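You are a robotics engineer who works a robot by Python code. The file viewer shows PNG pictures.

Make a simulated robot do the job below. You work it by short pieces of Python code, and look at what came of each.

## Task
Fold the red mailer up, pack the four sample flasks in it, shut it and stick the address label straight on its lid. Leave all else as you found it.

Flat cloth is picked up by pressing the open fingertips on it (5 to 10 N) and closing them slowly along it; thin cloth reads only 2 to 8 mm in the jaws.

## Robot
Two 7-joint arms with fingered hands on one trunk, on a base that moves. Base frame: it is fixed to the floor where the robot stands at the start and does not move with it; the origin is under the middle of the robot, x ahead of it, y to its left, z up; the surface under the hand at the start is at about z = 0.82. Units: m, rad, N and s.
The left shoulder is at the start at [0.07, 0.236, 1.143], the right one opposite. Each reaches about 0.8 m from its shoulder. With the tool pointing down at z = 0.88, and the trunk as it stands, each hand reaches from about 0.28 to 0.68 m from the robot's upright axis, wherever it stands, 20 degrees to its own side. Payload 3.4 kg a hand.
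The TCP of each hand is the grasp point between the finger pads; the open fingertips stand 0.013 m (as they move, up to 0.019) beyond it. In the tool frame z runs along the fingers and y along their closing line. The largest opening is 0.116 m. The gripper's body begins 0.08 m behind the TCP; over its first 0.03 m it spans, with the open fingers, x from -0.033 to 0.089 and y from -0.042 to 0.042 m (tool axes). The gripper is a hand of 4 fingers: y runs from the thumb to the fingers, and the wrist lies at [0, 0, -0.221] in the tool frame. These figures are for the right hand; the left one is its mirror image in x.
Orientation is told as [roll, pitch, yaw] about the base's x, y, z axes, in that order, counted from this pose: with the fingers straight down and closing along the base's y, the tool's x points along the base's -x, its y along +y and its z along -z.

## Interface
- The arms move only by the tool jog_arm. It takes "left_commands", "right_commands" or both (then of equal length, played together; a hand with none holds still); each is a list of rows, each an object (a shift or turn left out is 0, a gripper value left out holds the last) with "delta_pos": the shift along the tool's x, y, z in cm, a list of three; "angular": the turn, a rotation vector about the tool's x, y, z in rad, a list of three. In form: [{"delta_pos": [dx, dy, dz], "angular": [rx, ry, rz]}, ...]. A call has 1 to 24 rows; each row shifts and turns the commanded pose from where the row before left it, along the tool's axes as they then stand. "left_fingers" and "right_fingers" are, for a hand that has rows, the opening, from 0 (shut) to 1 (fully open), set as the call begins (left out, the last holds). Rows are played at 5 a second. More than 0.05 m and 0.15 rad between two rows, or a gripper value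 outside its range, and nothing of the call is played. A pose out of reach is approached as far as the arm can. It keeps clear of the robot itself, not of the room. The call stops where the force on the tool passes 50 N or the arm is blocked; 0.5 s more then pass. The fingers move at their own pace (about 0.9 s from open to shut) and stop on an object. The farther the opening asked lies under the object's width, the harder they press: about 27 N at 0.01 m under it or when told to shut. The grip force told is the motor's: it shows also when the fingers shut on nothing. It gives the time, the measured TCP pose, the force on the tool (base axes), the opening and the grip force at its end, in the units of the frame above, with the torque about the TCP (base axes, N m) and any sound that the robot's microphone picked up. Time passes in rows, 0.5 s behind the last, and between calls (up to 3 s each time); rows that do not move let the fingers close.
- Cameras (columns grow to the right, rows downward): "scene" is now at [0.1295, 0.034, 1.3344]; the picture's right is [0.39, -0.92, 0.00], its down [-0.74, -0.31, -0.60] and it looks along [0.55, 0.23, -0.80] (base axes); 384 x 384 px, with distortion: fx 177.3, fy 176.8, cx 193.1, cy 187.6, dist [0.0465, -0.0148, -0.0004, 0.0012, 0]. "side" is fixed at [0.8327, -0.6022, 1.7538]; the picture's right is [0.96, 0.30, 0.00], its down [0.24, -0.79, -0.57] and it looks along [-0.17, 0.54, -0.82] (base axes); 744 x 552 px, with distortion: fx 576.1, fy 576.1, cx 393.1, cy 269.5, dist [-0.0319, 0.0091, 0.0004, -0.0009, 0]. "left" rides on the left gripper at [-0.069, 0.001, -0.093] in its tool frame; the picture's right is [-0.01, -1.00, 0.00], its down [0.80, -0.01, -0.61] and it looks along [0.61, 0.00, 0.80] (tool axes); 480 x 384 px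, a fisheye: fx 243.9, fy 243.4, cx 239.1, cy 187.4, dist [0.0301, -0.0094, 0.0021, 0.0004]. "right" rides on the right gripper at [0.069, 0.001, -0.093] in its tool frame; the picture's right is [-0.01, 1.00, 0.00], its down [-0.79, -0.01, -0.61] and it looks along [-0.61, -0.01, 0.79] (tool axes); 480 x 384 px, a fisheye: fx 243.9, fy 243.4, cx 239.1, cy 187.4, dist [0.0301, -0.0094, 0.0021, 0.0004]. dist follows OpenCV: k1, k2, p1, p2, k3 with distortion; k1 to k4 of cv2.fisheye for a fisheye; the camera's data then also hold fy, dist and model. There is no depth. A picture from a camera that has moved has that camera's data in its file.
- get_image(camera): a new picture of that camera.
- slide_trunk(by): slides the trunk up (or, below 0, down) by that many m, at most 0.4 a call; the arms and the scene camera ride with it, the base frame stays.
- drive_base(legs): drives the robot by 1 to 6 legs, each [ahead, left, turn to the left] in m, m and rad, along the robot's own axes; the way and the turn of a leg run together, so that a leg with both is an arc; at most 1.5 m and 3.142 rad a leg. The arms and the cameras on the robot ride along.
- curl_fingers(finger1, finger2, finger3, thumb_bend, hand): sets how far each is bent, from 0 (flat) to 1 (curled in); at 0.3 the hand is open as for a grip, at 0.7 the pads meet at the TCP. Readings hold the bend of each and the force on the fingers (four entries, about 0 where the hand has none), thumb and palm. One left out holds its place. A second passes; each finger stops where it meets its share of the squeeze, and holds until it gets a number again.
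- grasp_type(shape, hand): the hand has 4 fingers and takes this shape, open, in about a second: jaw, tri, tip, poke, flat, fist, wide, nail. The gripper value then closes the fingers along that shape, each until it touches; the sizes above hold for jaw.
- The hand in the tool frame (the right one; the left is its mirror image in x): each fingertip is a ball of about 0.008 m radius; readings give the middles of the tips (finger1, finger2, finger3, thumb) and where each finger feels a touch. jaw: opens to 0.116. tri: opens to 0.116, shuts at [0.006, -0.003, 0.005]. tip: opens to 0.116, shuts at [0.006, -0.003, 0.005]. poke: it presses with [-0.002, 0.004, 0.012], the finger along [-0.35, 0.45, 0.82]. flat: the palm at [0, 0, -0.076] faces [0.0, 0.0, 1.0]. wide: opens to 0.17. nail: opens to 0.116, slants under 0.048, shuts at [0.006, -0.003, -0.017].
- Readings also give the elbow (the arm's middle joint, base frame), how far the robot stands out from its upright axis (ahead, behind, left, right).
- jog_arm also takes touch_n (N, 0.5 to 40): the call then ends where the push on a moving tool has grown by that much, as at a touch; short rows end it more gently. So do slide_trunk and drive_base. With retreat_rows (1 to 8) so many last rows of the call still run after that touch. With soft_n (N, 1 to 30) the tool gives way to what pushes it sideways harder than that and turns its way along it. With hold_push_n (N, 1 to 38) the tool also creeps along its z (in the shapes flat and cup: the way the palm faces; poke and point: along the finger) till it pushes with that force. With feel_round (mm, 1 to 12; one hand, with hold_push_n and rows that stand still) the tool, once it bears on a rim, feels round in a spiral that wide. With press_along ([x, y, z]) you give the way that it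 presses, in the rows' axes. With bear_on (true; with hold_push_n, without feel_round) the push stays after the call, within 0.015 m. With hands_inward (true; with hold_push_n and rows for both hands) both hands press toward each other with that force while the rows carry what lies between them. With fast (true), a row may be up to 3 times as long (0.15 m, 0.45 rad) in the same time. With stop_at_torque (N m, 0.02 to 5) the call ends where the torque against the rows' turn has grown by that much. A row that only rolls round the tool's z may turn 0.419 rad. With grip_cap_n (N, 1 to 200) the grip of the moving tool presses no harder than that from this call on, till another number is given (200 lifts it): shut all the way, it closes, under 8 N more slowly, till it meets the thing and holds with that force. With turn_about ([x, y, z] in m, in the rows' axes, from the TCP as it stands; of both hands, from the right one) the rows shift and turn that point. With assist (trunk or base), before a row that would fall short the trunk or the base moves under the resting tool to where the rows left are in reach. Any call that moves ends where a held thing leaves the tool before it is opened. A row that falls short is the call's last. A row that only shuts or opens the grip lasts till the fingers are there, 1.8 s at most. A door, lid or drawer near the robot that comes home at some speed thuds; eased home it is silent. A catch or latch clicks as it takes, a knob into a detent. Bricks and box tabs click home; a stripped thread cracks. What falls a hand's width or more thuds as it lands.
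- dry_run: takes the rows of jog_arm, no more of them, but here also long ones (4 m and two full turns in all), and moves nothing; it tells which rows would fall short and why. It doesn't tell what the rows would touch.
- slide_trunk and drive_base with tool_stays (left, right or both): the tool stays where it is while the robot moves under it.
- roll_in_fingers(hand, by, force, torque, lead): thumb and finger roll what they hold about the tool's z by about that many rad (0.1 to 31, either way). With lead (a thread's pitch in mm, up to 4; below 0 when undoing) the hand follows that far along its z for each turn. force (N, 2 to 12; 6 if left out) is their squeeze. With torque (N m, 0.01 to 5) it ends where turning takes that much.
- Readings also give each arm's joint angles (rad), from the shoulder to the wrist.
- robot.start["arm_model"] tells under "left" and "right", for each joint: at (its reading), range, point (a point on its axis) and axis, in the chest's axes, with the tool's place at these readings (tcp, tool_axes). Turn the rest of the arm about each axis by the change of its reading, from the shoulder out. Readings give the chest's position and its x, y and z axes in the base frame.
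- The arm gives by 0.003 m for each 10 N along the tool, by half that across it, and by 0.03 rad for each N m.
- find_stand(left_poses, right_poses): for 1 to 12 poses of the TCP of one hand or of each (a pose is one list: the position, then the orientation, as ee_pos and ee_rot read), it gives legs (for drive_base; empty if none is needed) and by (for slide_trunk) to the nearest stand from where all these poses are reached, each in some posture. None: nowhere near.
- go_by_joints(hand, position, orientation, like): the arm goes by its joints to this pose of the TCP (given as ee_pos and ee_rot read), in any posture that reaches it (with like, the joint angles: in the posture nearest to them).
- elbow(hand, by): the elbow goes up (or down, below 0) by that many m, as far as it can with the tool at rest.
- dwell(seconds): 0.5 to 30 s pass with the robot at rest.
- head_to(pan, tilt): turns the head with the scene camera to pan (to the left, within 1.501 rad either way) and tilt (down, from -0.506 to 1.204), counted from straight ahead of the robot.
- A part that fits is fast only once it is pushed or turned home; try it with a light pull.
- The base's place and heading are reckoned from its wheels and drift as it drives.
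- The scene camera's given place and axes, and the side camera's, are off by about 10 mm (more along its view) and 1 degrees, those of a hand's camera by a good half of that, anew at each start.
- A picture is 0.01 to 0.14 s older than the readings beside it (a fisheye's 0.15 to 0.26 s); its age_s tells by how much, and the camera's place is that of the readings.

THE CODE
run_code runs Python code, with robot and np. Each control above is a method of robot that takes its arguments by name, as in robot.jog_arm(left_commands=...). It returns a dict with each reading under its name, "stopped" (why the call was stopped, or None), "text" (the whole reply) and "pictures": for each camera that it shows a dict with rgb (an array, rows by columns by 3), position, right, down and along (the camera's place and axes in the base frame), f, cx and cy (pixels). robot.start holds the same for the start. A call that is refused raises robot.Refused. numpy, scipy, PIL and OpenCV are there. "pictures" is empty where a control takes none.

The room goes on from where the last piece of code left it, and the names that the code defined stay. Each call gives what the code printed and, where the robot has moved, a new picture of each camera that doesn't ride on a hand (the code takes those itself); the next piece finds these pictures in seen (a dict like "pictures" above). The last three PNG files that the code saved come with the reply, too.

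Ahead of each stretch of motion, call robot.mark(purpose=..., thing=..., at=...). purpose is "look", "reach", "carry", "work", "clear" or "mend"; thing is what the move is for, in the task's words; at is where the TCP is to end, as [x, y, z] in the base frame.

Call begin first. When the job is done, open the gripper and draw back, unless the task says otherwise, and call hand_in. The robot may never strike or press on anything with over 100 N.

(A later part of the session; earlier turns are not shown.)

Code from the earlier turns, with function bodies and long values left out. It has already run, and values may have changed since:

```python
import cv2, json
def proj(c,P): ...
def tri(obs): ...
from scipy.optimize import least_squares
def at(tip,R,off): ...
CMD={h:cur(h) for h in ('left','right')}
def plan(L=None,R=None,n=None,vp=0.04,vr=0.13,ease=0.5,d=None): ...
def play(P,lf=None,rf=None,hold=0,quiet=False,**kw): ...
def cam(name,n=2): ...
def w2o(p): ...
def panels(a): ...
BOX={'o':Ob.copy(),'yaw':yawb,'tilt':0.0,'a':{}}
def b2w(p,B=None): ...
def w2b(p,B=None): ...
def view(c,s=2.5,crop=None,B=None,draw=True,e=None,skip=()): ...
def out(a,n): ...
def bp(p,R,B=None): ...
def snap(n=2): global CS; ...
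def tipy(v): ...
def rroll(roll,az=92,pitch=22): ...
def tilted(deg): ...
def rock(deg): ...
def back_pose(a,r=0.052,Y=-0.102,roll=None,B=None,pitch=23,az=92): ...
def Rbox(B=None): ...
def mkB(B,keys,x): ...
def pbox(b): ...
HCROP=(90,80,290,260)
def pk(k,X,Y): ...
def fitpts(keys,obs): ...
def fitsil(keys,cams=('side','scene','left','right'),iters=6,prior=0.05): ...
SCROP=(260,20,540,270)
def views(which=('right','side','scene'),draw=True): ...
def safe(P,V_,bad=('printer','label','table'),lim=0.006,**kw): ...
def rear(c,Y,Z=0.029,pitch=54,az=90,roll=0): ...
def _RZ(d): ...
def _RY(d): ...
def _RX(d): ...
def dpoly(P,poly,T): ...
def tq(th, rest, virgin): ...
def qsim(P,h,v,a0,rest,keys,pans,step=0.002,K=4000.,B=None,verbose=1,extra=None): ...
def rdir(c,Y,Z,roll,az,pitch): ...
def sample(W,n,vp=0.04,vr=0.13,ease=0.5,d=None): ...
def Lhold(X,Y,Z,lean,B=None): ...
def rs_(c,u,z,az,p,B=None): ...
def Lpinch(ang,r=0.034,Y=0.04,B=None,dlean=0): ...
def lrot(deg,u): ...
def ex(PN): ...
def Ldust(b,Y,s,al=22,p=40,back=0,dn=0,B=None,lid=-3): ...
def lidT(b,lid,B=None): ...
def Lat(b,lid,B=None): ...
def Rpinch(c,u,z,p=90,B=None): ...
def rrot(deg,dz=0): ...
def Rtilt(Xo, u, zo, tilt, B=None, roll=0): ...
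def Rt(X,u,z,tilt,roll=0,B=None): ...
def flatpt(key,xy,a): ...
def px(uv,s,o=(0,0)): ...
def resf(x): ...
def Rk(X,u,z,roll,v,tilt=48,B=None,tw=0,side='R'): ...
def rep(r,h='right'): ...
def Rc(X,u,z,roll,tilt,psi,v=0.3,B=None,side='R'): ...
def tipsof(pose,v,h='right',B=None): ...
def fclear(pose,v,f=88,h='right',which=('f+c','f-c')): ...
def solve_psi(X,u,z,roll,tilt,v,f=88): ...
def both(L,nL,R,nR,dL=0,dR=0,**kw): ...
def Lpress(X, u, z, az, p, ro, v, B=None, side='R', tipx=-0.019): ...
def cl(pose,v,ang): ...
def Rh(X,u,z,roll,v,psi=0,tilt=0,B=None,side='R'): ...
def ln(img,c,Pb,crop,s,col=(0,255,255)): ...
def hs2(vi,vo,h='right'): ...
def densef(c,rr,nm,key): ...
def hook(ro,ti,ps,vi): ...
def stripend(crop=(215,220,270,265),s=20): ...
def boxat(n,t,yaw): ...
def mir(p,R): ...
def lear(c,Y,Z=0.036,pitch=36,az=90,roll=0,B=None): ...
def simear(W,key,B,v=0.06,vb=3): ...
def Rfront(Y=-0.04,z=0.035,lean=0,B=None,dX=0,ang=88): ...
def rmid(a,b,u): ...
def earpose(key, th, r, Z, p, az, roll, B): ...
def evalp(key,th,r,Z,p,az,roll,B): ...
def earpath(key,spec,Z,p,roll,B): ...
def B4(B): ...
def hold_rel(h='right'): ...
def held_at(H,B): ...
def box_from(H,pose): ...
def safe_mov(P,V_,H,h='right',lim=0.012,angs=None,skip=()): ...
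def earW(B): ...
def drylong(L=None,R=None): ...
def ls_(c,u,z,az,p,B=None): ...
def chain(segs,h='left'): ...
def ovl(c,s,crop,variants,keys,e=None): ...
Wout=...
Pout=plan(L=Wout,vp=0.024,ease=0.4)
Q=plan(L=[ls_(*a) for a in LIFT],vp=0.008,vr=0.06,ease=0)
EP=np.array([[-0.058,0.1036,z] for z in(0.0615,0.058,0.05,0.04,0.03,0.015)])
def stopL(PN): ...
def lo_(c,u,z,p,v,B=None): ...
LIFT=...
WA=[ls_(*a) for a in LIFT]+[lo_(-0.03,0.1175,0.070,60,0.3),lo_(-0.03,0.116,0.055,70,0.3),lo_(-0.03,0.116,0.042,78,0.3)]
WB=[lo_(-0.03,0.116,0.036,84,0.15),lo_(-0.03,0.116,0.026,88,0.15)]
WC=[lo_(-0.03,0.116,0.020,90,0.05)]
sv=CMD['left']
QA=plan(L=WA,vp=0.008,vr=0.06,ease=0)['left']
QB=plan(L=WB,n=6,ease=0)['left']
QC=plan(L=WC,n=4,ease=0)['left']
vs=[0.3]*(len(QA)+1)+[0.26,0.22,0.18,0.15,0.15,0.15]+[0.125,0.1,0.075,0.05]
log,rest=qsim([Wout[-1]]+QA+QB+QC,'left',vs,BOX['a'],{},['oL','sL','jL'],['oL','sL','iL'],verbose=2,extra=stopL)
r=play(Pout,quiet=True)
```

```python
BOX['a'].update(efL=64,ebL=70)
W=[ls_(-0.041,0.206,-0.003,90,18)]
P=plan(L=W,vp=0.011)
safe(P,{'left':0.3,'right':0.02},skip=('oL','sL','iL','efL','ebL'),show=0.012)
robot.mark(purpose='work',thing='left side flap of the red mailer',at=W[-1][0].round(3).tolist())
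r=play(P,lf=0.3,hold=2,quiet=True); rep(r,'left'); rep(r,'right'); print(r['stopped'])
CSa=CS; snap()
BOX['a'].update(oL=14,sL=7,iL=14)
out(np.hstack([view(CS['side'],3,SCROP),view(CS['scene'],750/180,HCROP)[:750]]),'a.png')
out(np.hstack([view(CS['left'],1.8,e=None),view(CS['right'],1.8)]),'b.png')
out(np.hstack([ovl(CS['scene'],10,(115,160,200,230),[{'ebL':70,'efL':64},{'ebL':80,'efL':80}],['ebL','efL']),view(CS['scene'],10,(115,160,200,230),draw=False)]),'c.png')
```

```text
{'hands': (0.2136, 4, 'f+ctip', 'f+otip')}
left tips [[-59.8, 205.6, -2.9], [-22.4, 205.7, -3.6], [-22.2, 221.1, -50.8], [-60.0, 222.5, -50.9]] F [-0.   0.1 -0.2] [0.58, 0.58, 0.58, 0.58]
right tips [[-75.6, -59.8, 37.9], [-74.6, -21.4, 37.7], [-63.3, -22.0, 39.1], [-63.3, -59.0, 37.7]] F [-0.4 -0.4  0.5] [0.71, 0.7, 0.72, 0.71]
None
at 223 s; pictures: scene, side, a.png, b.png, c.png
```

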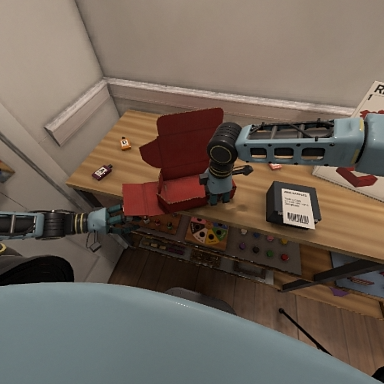

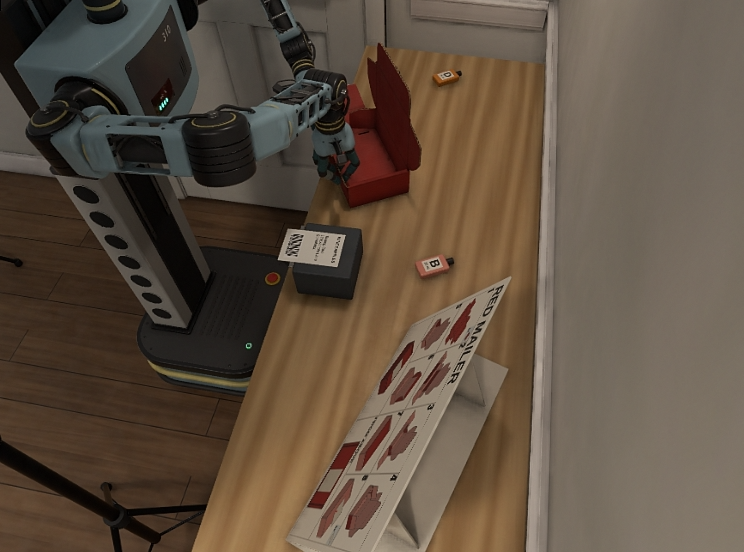

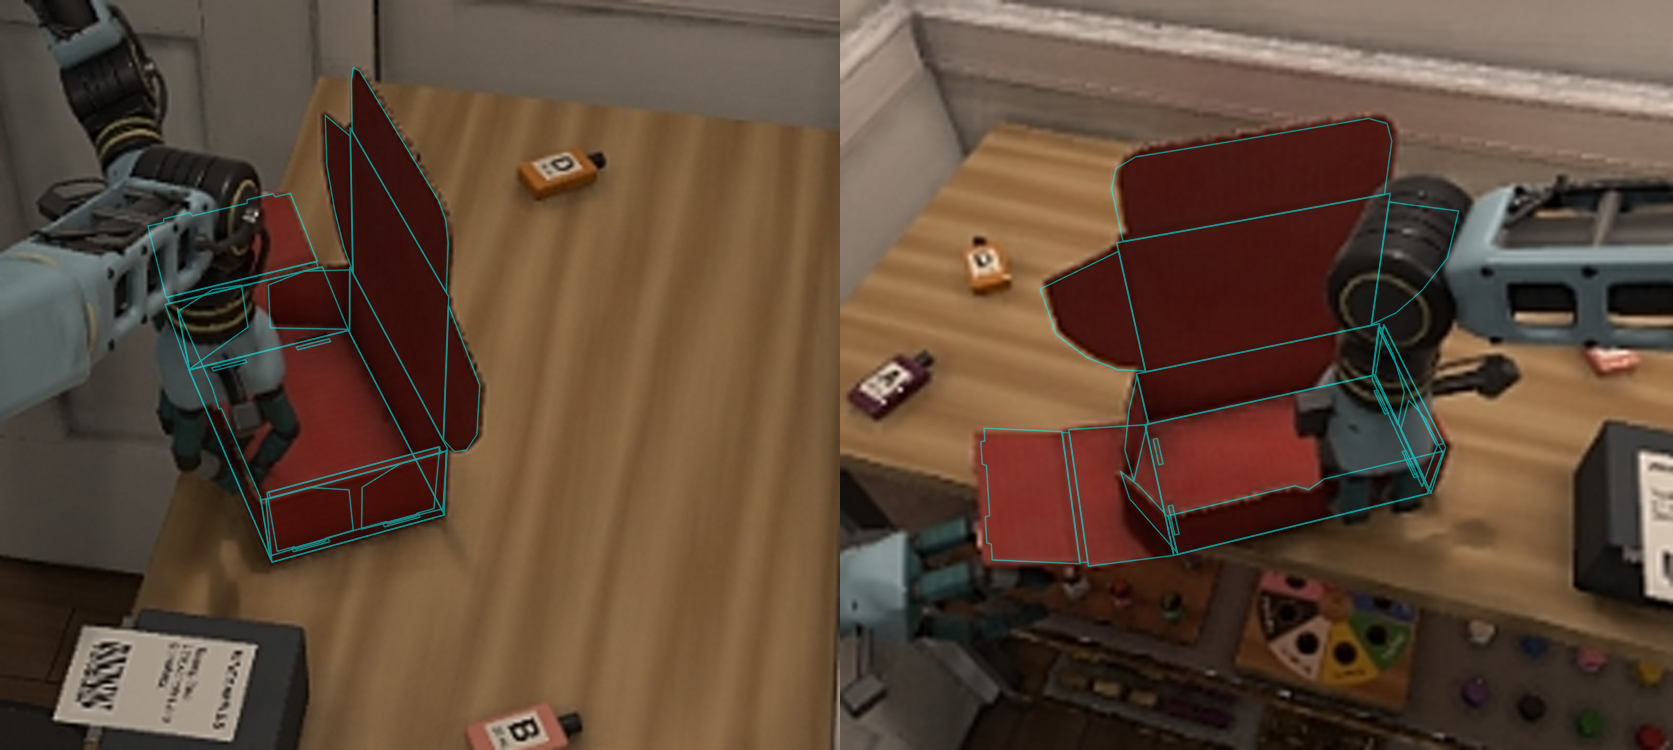

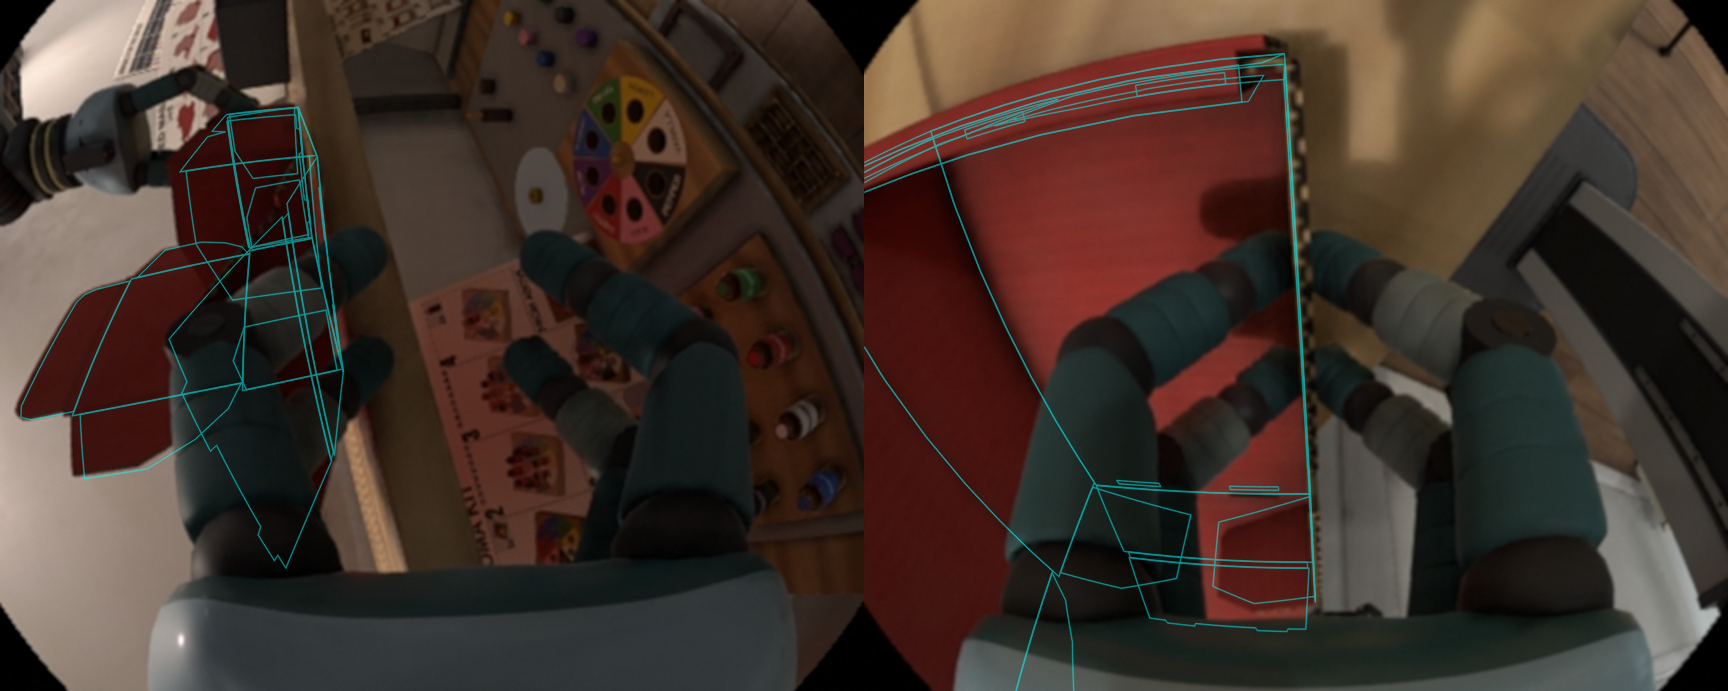

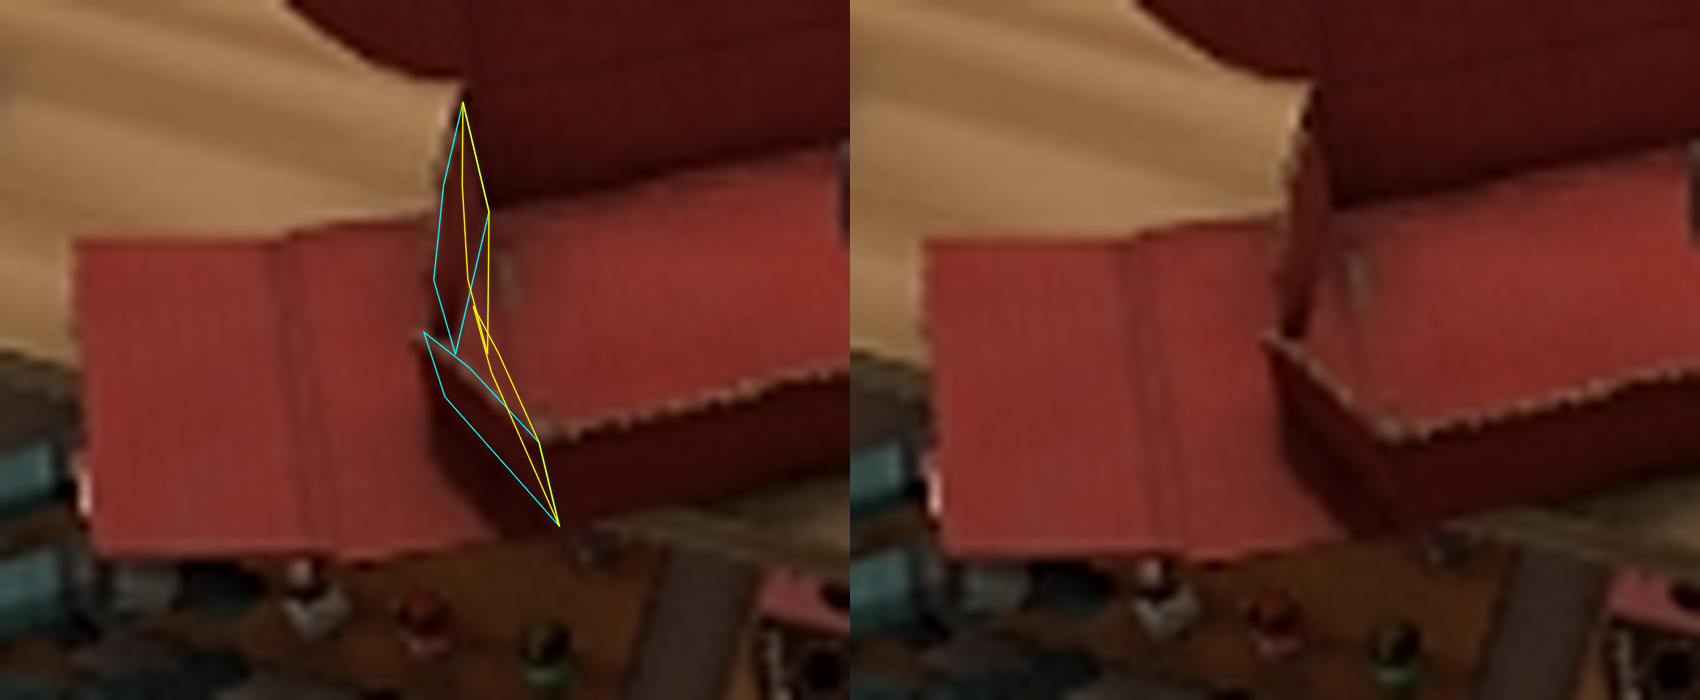

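```python
W=[ls_(-0.040,0.200,0.022,90,18)]
P=plan(L=W,vp=0.010)
r=play(P,hold=3,quiet=True); rep(r,'left'); rep(r,'right'); print(r['stopped'],r['left_finger forces'],r['left_moment'],r['right_moment'])
CSb=CS; snap()
BOX['a'].update(oL=20,sL=11,iL=21)
out(np.hstack([view(CS['side'],3,SCROP),view(CS['scene'],750/180,HCROP)[:750]]),'a.png')
out(np.hstack([view(CS['left'],1.8,e=None),view(CS['right'],1.8)]),'b.png')
out(np.hstack([ovl(CS['scene'],10,(115,160,200,230),[{'ebL':70,'efL':64},{'ebL':80,'efL':80}],['ebL','efL','oL','iL']),view(CS['scene'],10,(115,160,200,230),draw=False)]),'c.png')
```

```text
left tips [[-60.3, 199.9, 22.8], [-22.5, 199.1, 22.8], [-22.5, 215.1, -25.1], [-60.3, 216.5, -25.3]] F [-0.2  0.8 -1.2] [0.58, 0.58, 0.58, 0.58]
right tips [[-75.7, -59.9, 37.8], [-74.7, -21.5, 37.8], [-63.3, -22.1, 39.1], [-63.4, -59.1, 37.6]] F [-0.3 -0.2  1. ] [0.71, 0.71, 0.72, 0.71]
None [0.2, 1.3, 0.1, 0.0, 0.1, 0.1] [-0.08, -0.03, 0.03] [0.24, 0.13, -0.01]
at 224 s; pictures: scene, side, a.png, b.png, c.png
```

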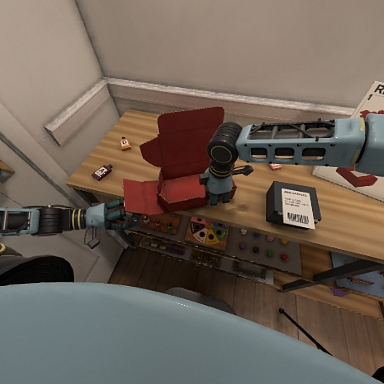

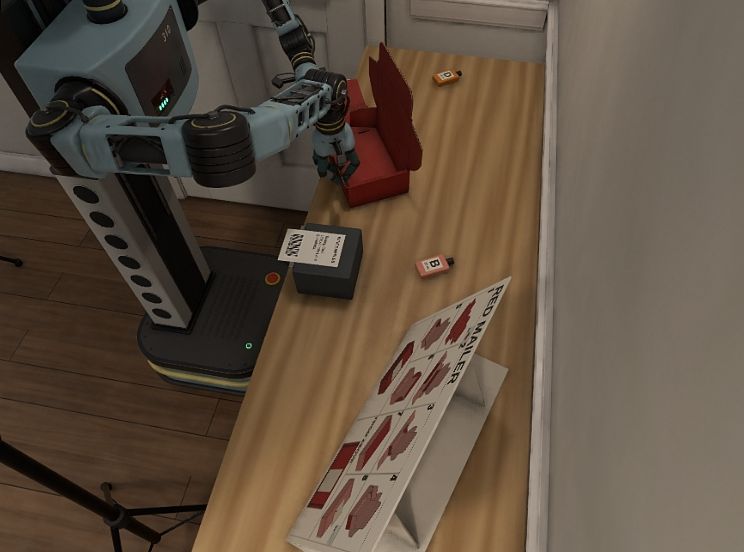

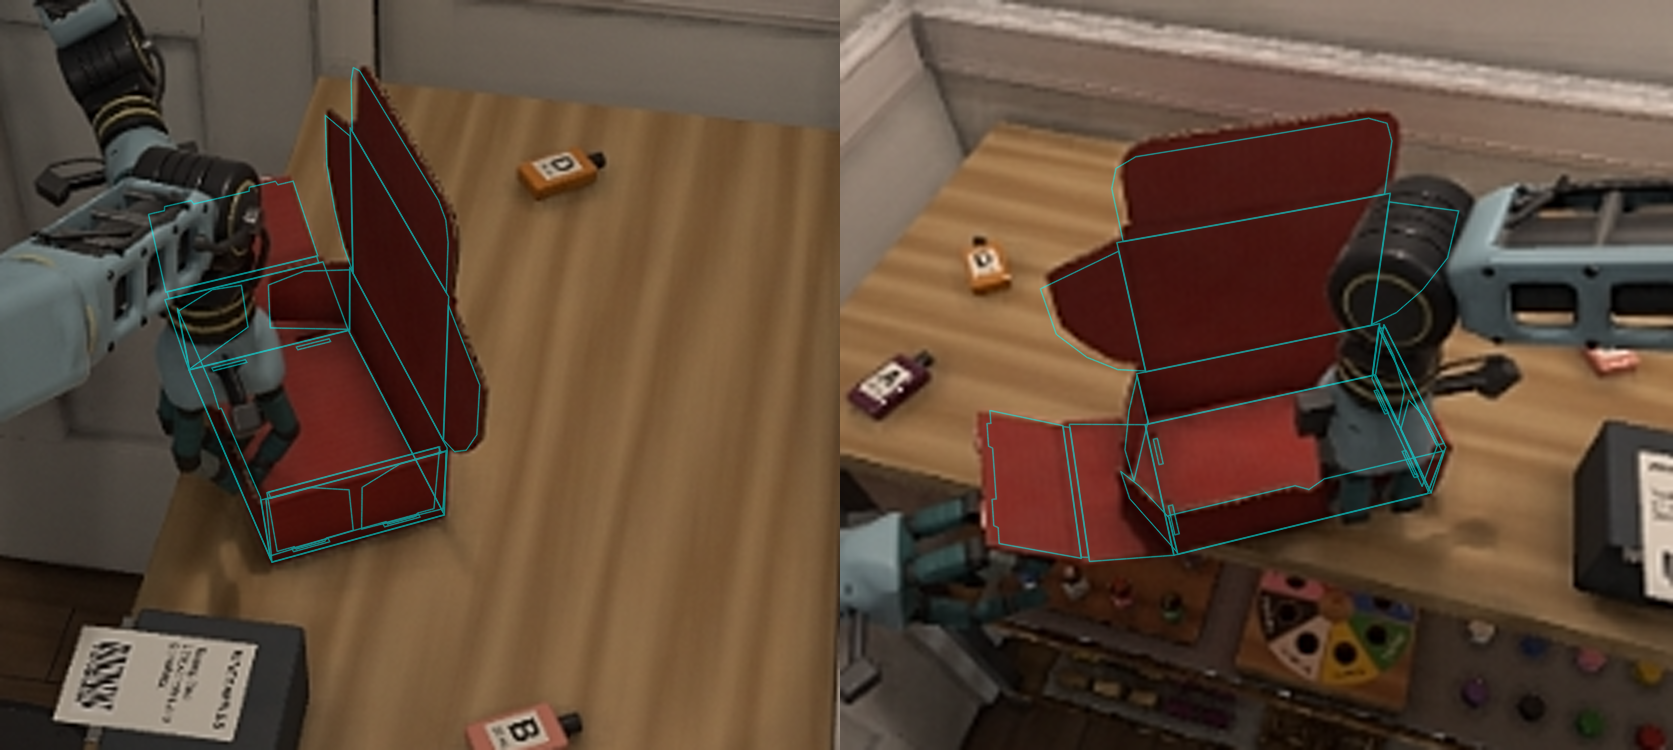

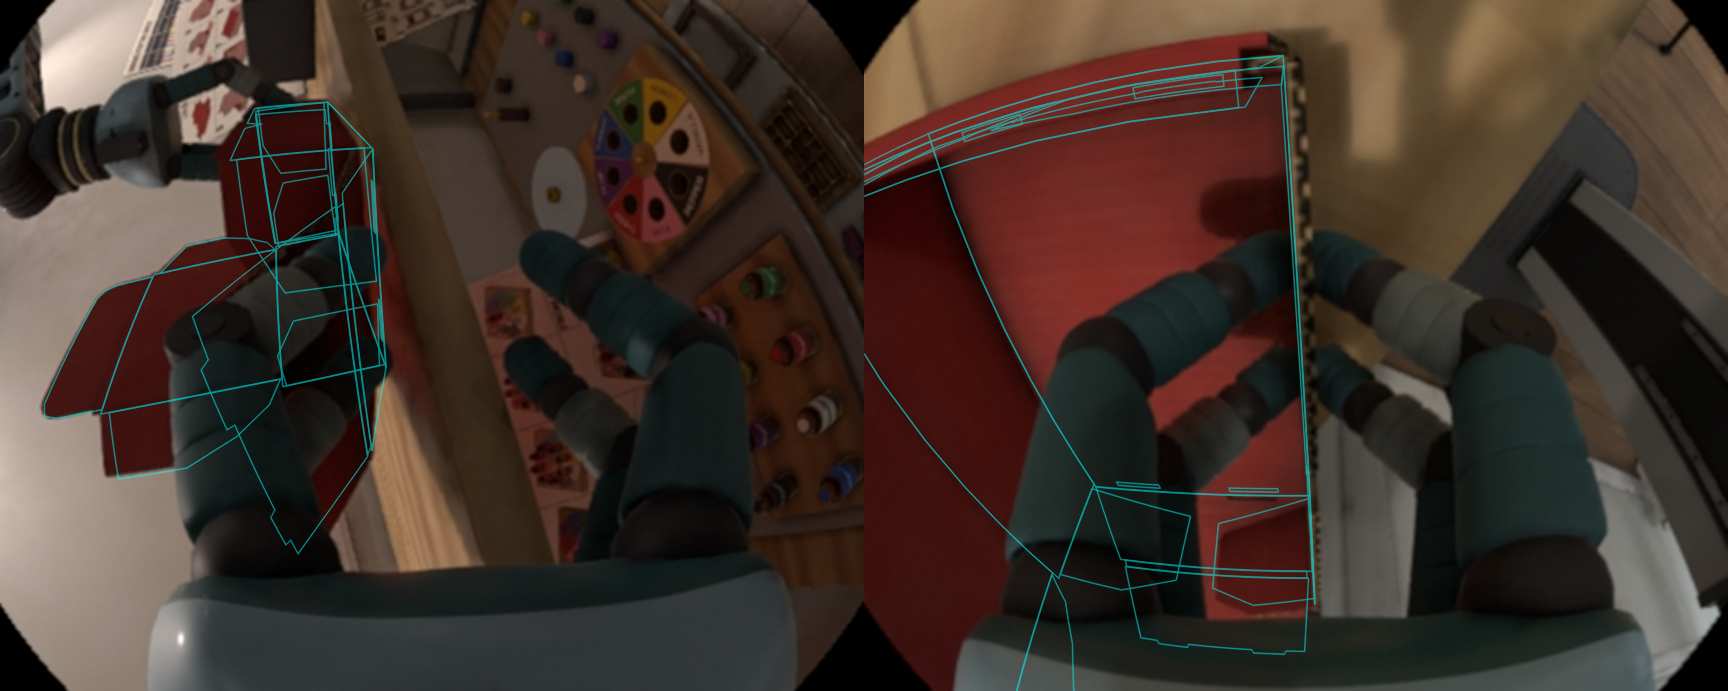

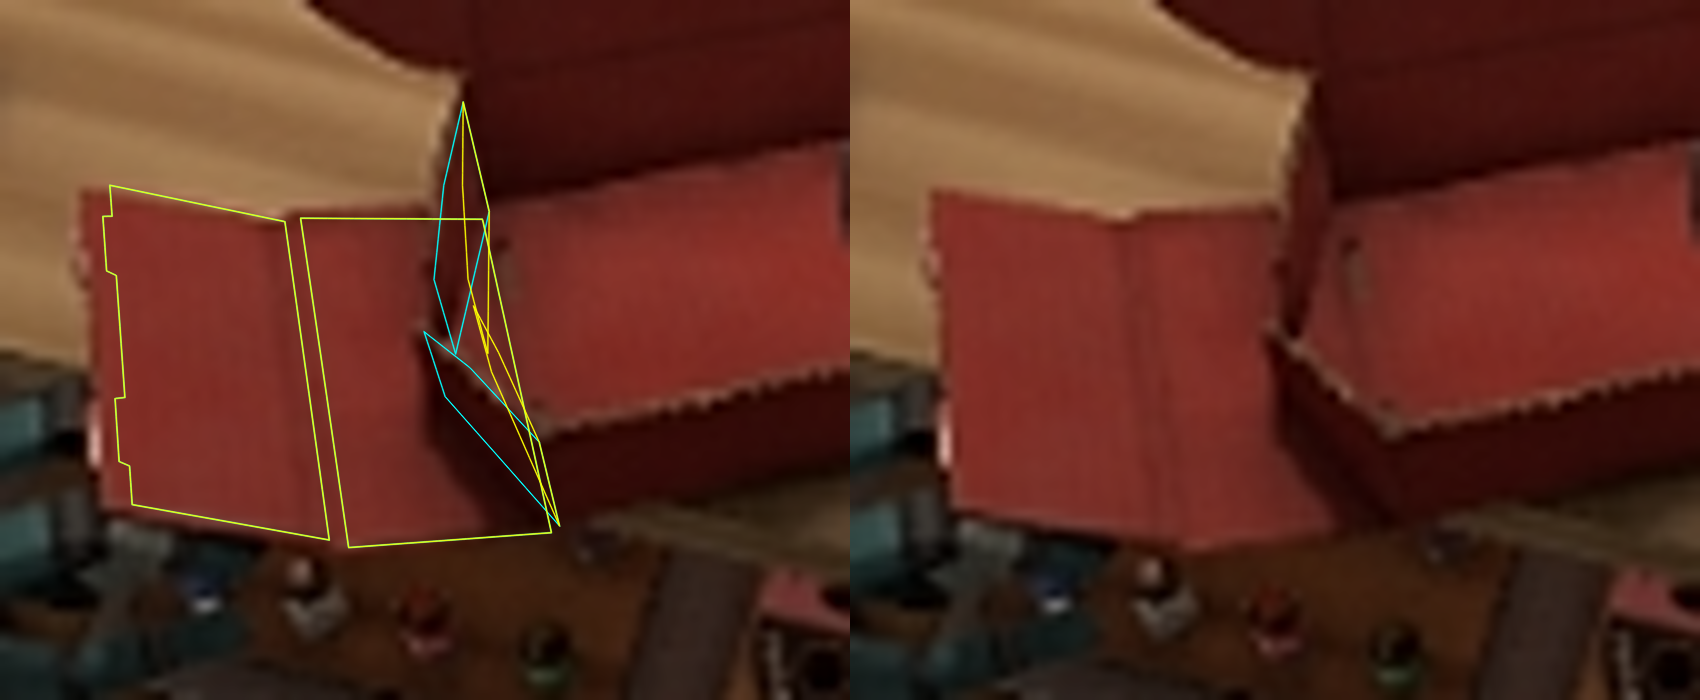

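```python
def zoom(c,crop,s,g=0.7,mx=None):
    a=np.array(c['rgb']).astype(float)[crop[1]:crop[3],crop[0]:crop[2]]; mx=mx or np.percentile(a,99.5)
    return cv2.resize((np.clip(a/mx,0,1)**g*255).astype(np.uint8),None,fx=s,fy=s,interpolation=cv2.INTER_CUBIC)
CS['right']=cam('right',6)
out(np.hstack([zoom(c['right'],(170,255,265,350),6,mx=150) for c in (CSa,CSb,CS)]),'a.png')
CS['side']=cam('side',6)
out(np.hstack([zoom(c['side'],(335,75,395,145),9,mx=150) for c in (CSa,CSb,CS)]),'b.png')
```

```text
at 224 s; pictures: a.png, b.png
```

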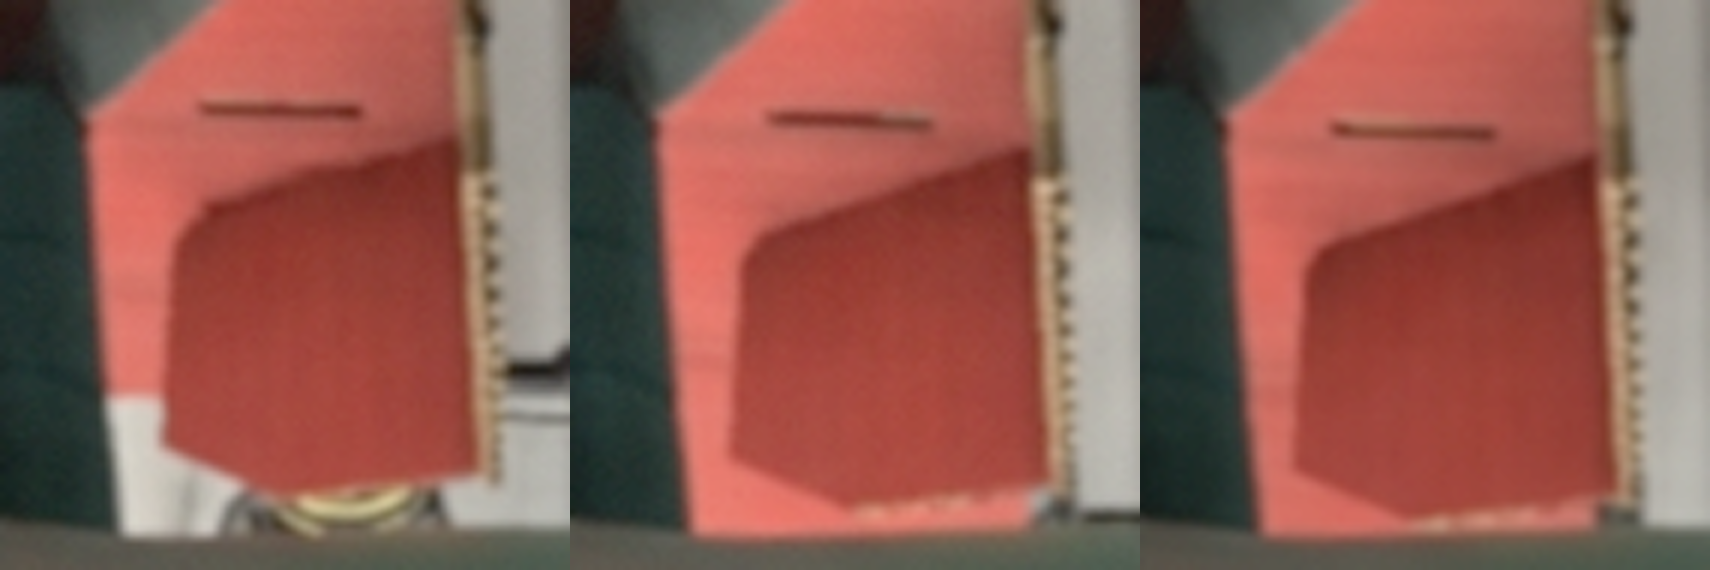

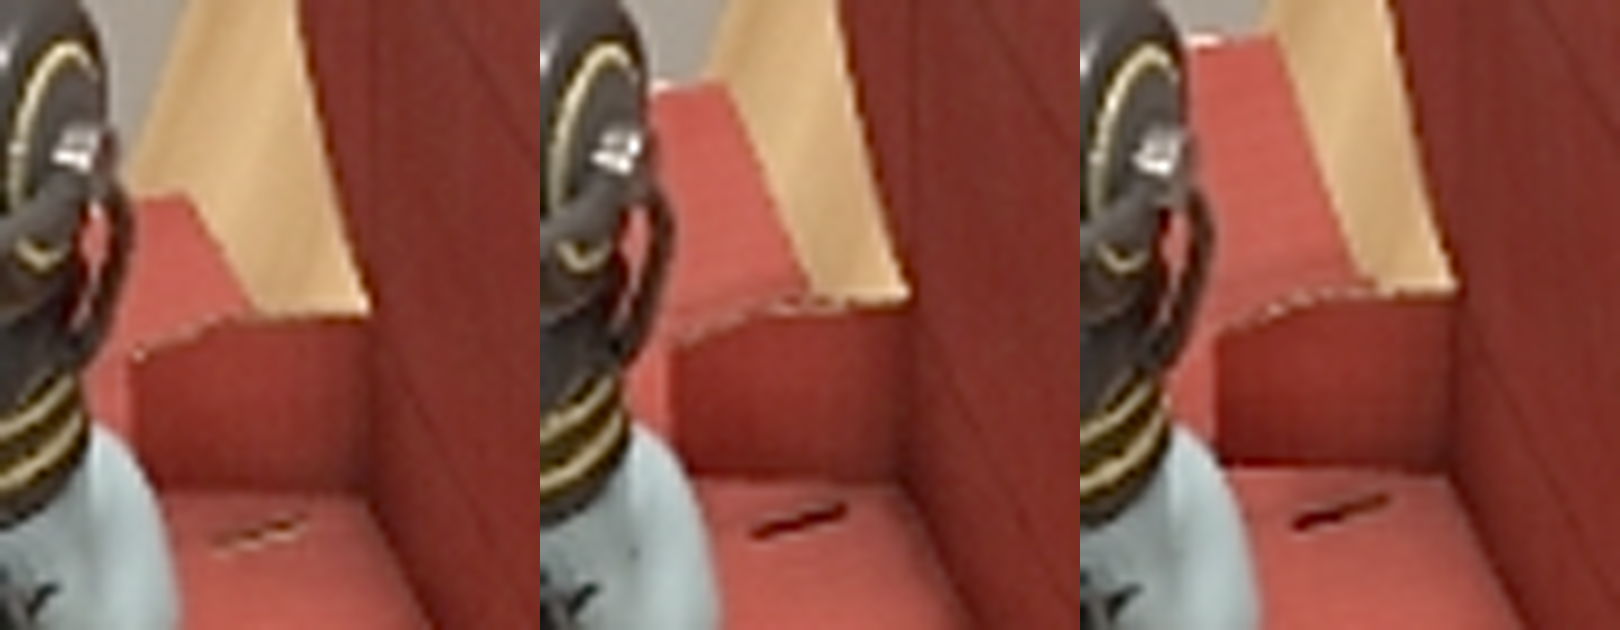

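```python
Bflat=mkB(BOX,[],[])
def fitpts(obs,keys,B0,prior=0.02):
    def res(x):
        b=mkB(B0,keys,x); PN=panels(b['a']); o=[]
        for c,k,i,uv in obs: o+=list(proj(c,b2w(PN[k][0][i],b))-uv)
        return np.r_[o,x*prior]
    s=least_squares(res,np.zeros(len(keys))); b=mkB(B0,keys,s.x); pbox(b); print(res(s.x)[:-len(keys)].round(1)); return b
fitsil(['x','y','z','yaw','roll','tilt','b','lid'],cams=('side','scene'))
sc,sd=CS['scene'],CS['side']
def zp(x,y,o,s): return np.array([o[0]+(x+0.5)/s-0.5,o[1]+(y+0.5)/s-0.5])
obs=[(sc,'oL',1,zp(285,212,(115,160),10)),(sc,'oL',2,zp(337,549,(115,160),10)),(sc,'iL',1,zp(82,188,(115,160),10)),(sc,'iL',10,zp(102,510,(115,160),10)),(sd,'iL',1,zp(1278-1080,37,(335,75),9)),(sd,'oL',1,zp(1372-1080,275,(335,75),9))]
b=fitpts(obs,['oL','sL','iL'],BOX)
print([tri([(sc,obs[2][3]),(sd,obs[4][3])]),tri([(sc,obs[0][3]),(sd,obs[5][3])])])
print(w2b(tri([(sc,obs[2][3]),(sd,obs[4][3])])[0]),w2b(tri([(sc,obs[0][3]),(sd,obs[5][3])])[0]))
out(np.hstack([view(CS['side'],3,SCROP,B=b),view(CS['scene'],750/180,HCROP,B=b)[:750]]),'a.png')
out(np.hstack([view(CS['left'],1.8,B=b,e=None),view(CS['right'],1.8,B=b)]),'b.png')
```

```text
box n,t [0.5149 0.2147] dz 0.0042 yaw rel 30.1 tilt 1.2 roll 1.4 {'f': 87.3, 'efL': 64.0, 'efR': 90.0, 'b': 84.1, 'lid': 3.6, 'ebR': 90.0, 'tuck': 0.0, 'oR': 90.0, 'sR': 90.0, 'iR': 180.0, 'dL': 0.0, 'oL': 20.0, 'ebL': 70.0, 'sL': 11.0, 'iL': 21.0}
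{'side': 188, 'scene': 122} rms 1.37
box n,t [0.5149 0.2147] dz 0.0042 yaw rel 30.1 tilt 1.2 roll 1.4 {'f': 87.3, 'efL': 64.0, 'efR': 90.0, 'b': 84.1, 'lid': 3.6, 'ebR': 90.0, 'tuck': 0.0, 'oR': 90.0, 'sR': 90.0, 'iR': 180.0, 'dL': 0.0, 'oL': 19.5, 'ebL': 70.0, 'sL': 11.7, 'iL': 12.0}
[ 1.9 -0.4  1.7 -0.3  1.9  0.5  2.2  1.  -1.3  0.5 -1.  -0.2]
[(array([0.39822832, 0.49679927, 0.8867324 ]), [0.9, 0.9]), (array([0.43668588, 0.45617207, 0.8471704 ]), [0.6, 0.6])]
[0.06519916 0.23079187 0.05416426] [0.07060245 0.17424484 0.01585051]
at 224 s; pictures: a.png, b.png
```

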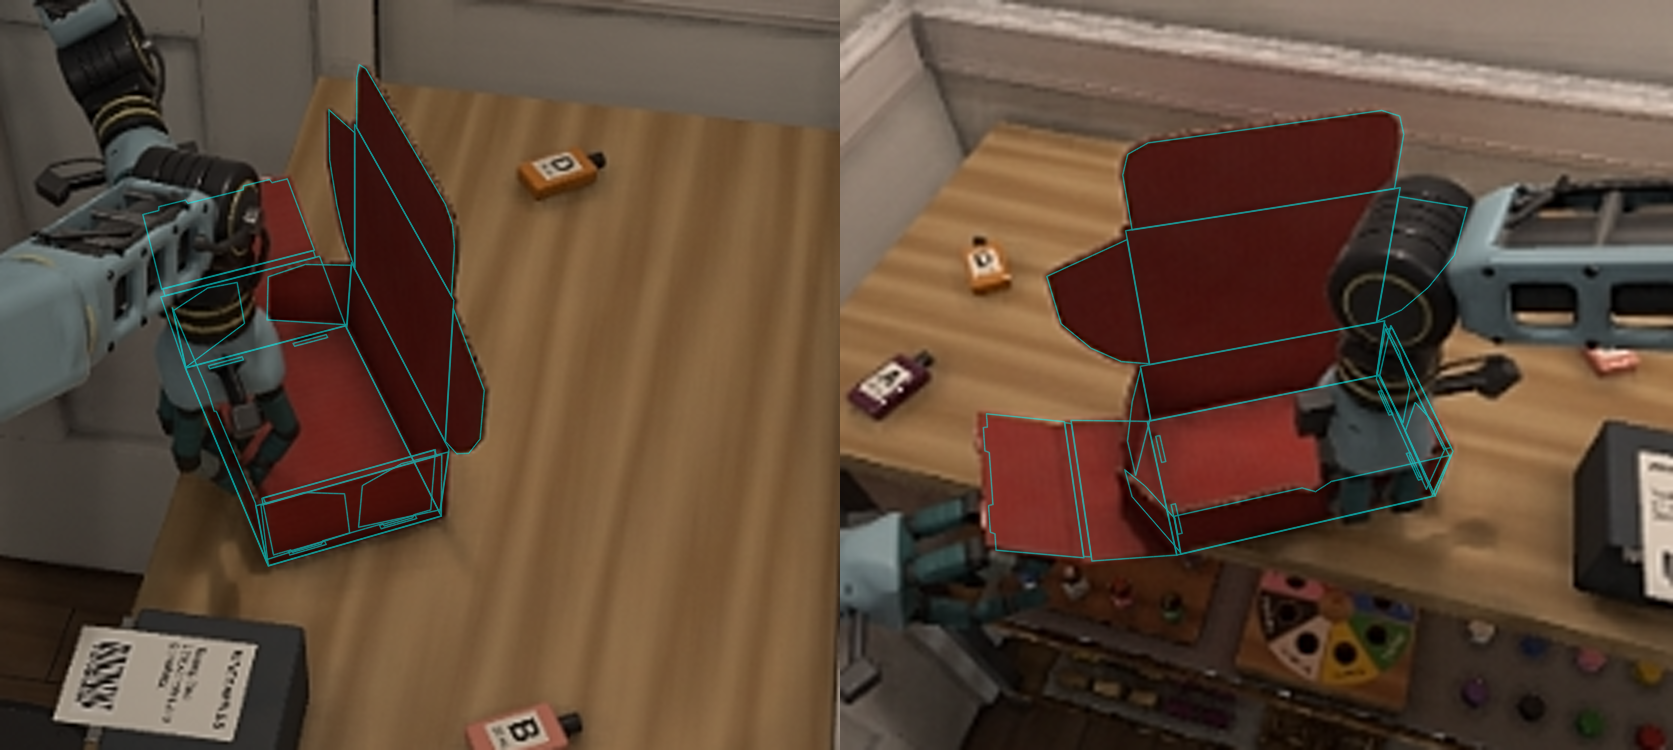

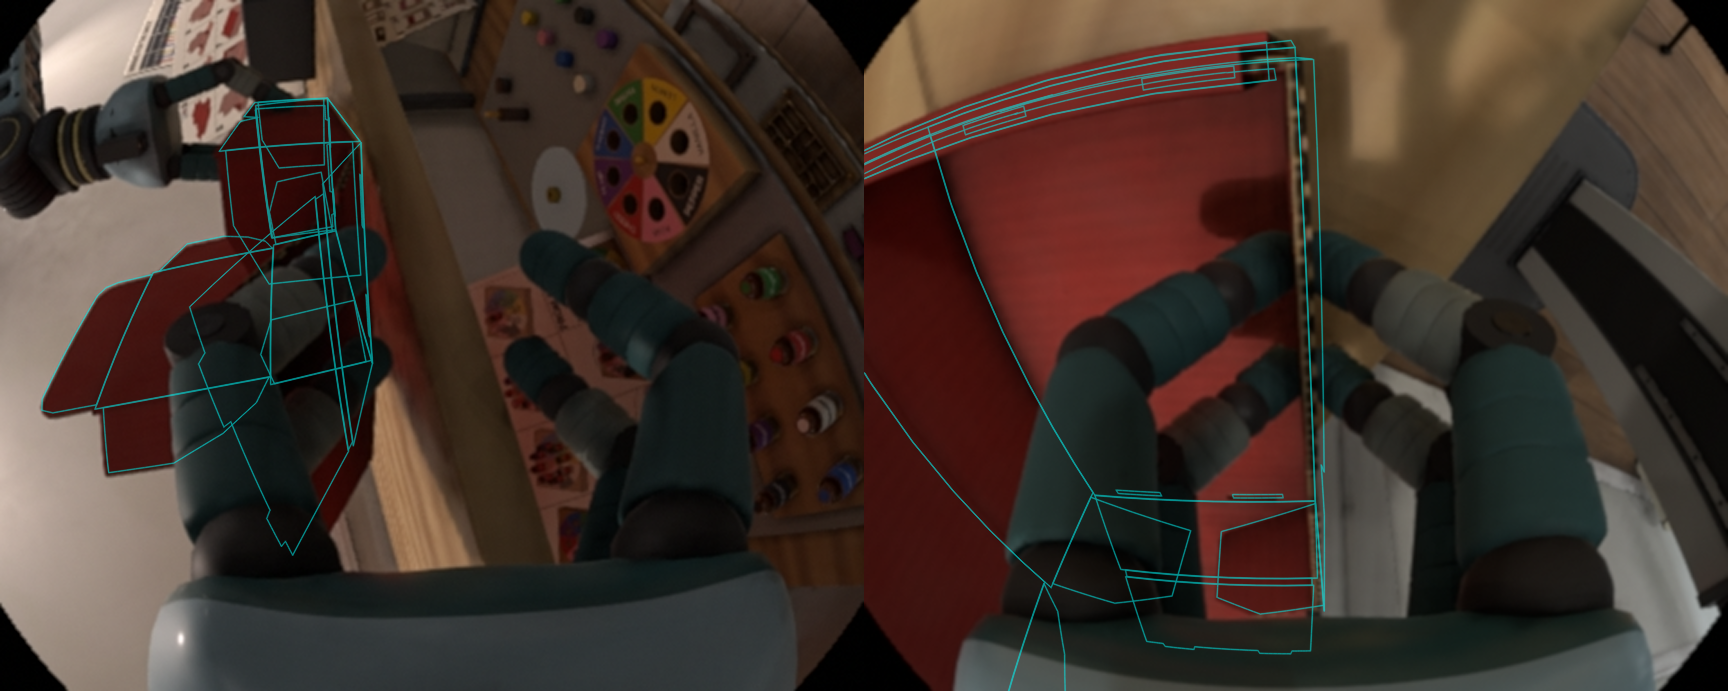

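```python
BOX.update(mkB(Bflat,[],[]))
W=[ls_(-0.039,0.193,0.043,90,18)]
P=plan(L=W,vp=0.008)
r=play(P,hold=3,quiet=True); rep(r,'left'); rep(r,'right'); print(r['stopped'],r['left_finger forces'],r['left_moment'],r['right_moment'])
CSc=CS; snap(4)
out(np.hstack([zoom(c['right'],(170,255,265,350),6,mx=150) for c in (CSb,CSc,CS)]),'a.png')
out(np.hstack([zoom(c['right'],(170,5,265,100),6,mx=150) for c in (CSb,CSc,CS)]),'b.png')
out(np.hstack([view(c['scene'],10,(115,160,200,230),draw=False) for c in (CSc,CS)]),'c.png')
```

```text
left tips [[-58.6, 195.0, 44.2], [-20.8, 196.9, 44.6], [-20.8, 210.3, -3.6], [-58.6, 211.7, -3.9]] F [ 0.2  1.7 -2.9] [0.58, 0.58, 0.58, 0.58]
right tips [[-75.4, -60.2, 39.5], [-74.4, -21.8, 39.7], [-63.1, -22.4, 41.1], [-63.1, -59.4, 39.3]] F [-0.7 -2.6  4.6] [0.71, 0.71, 0.72, 0.71]
None [1.7, 2.1, 0.0, 0.1, 0.0, 0.0] [0.0, -0.01, 0.02] [0.42, 0.24, 0.03]
at 226 s; pictures: scene, side, a.png, b.png, c.png
```

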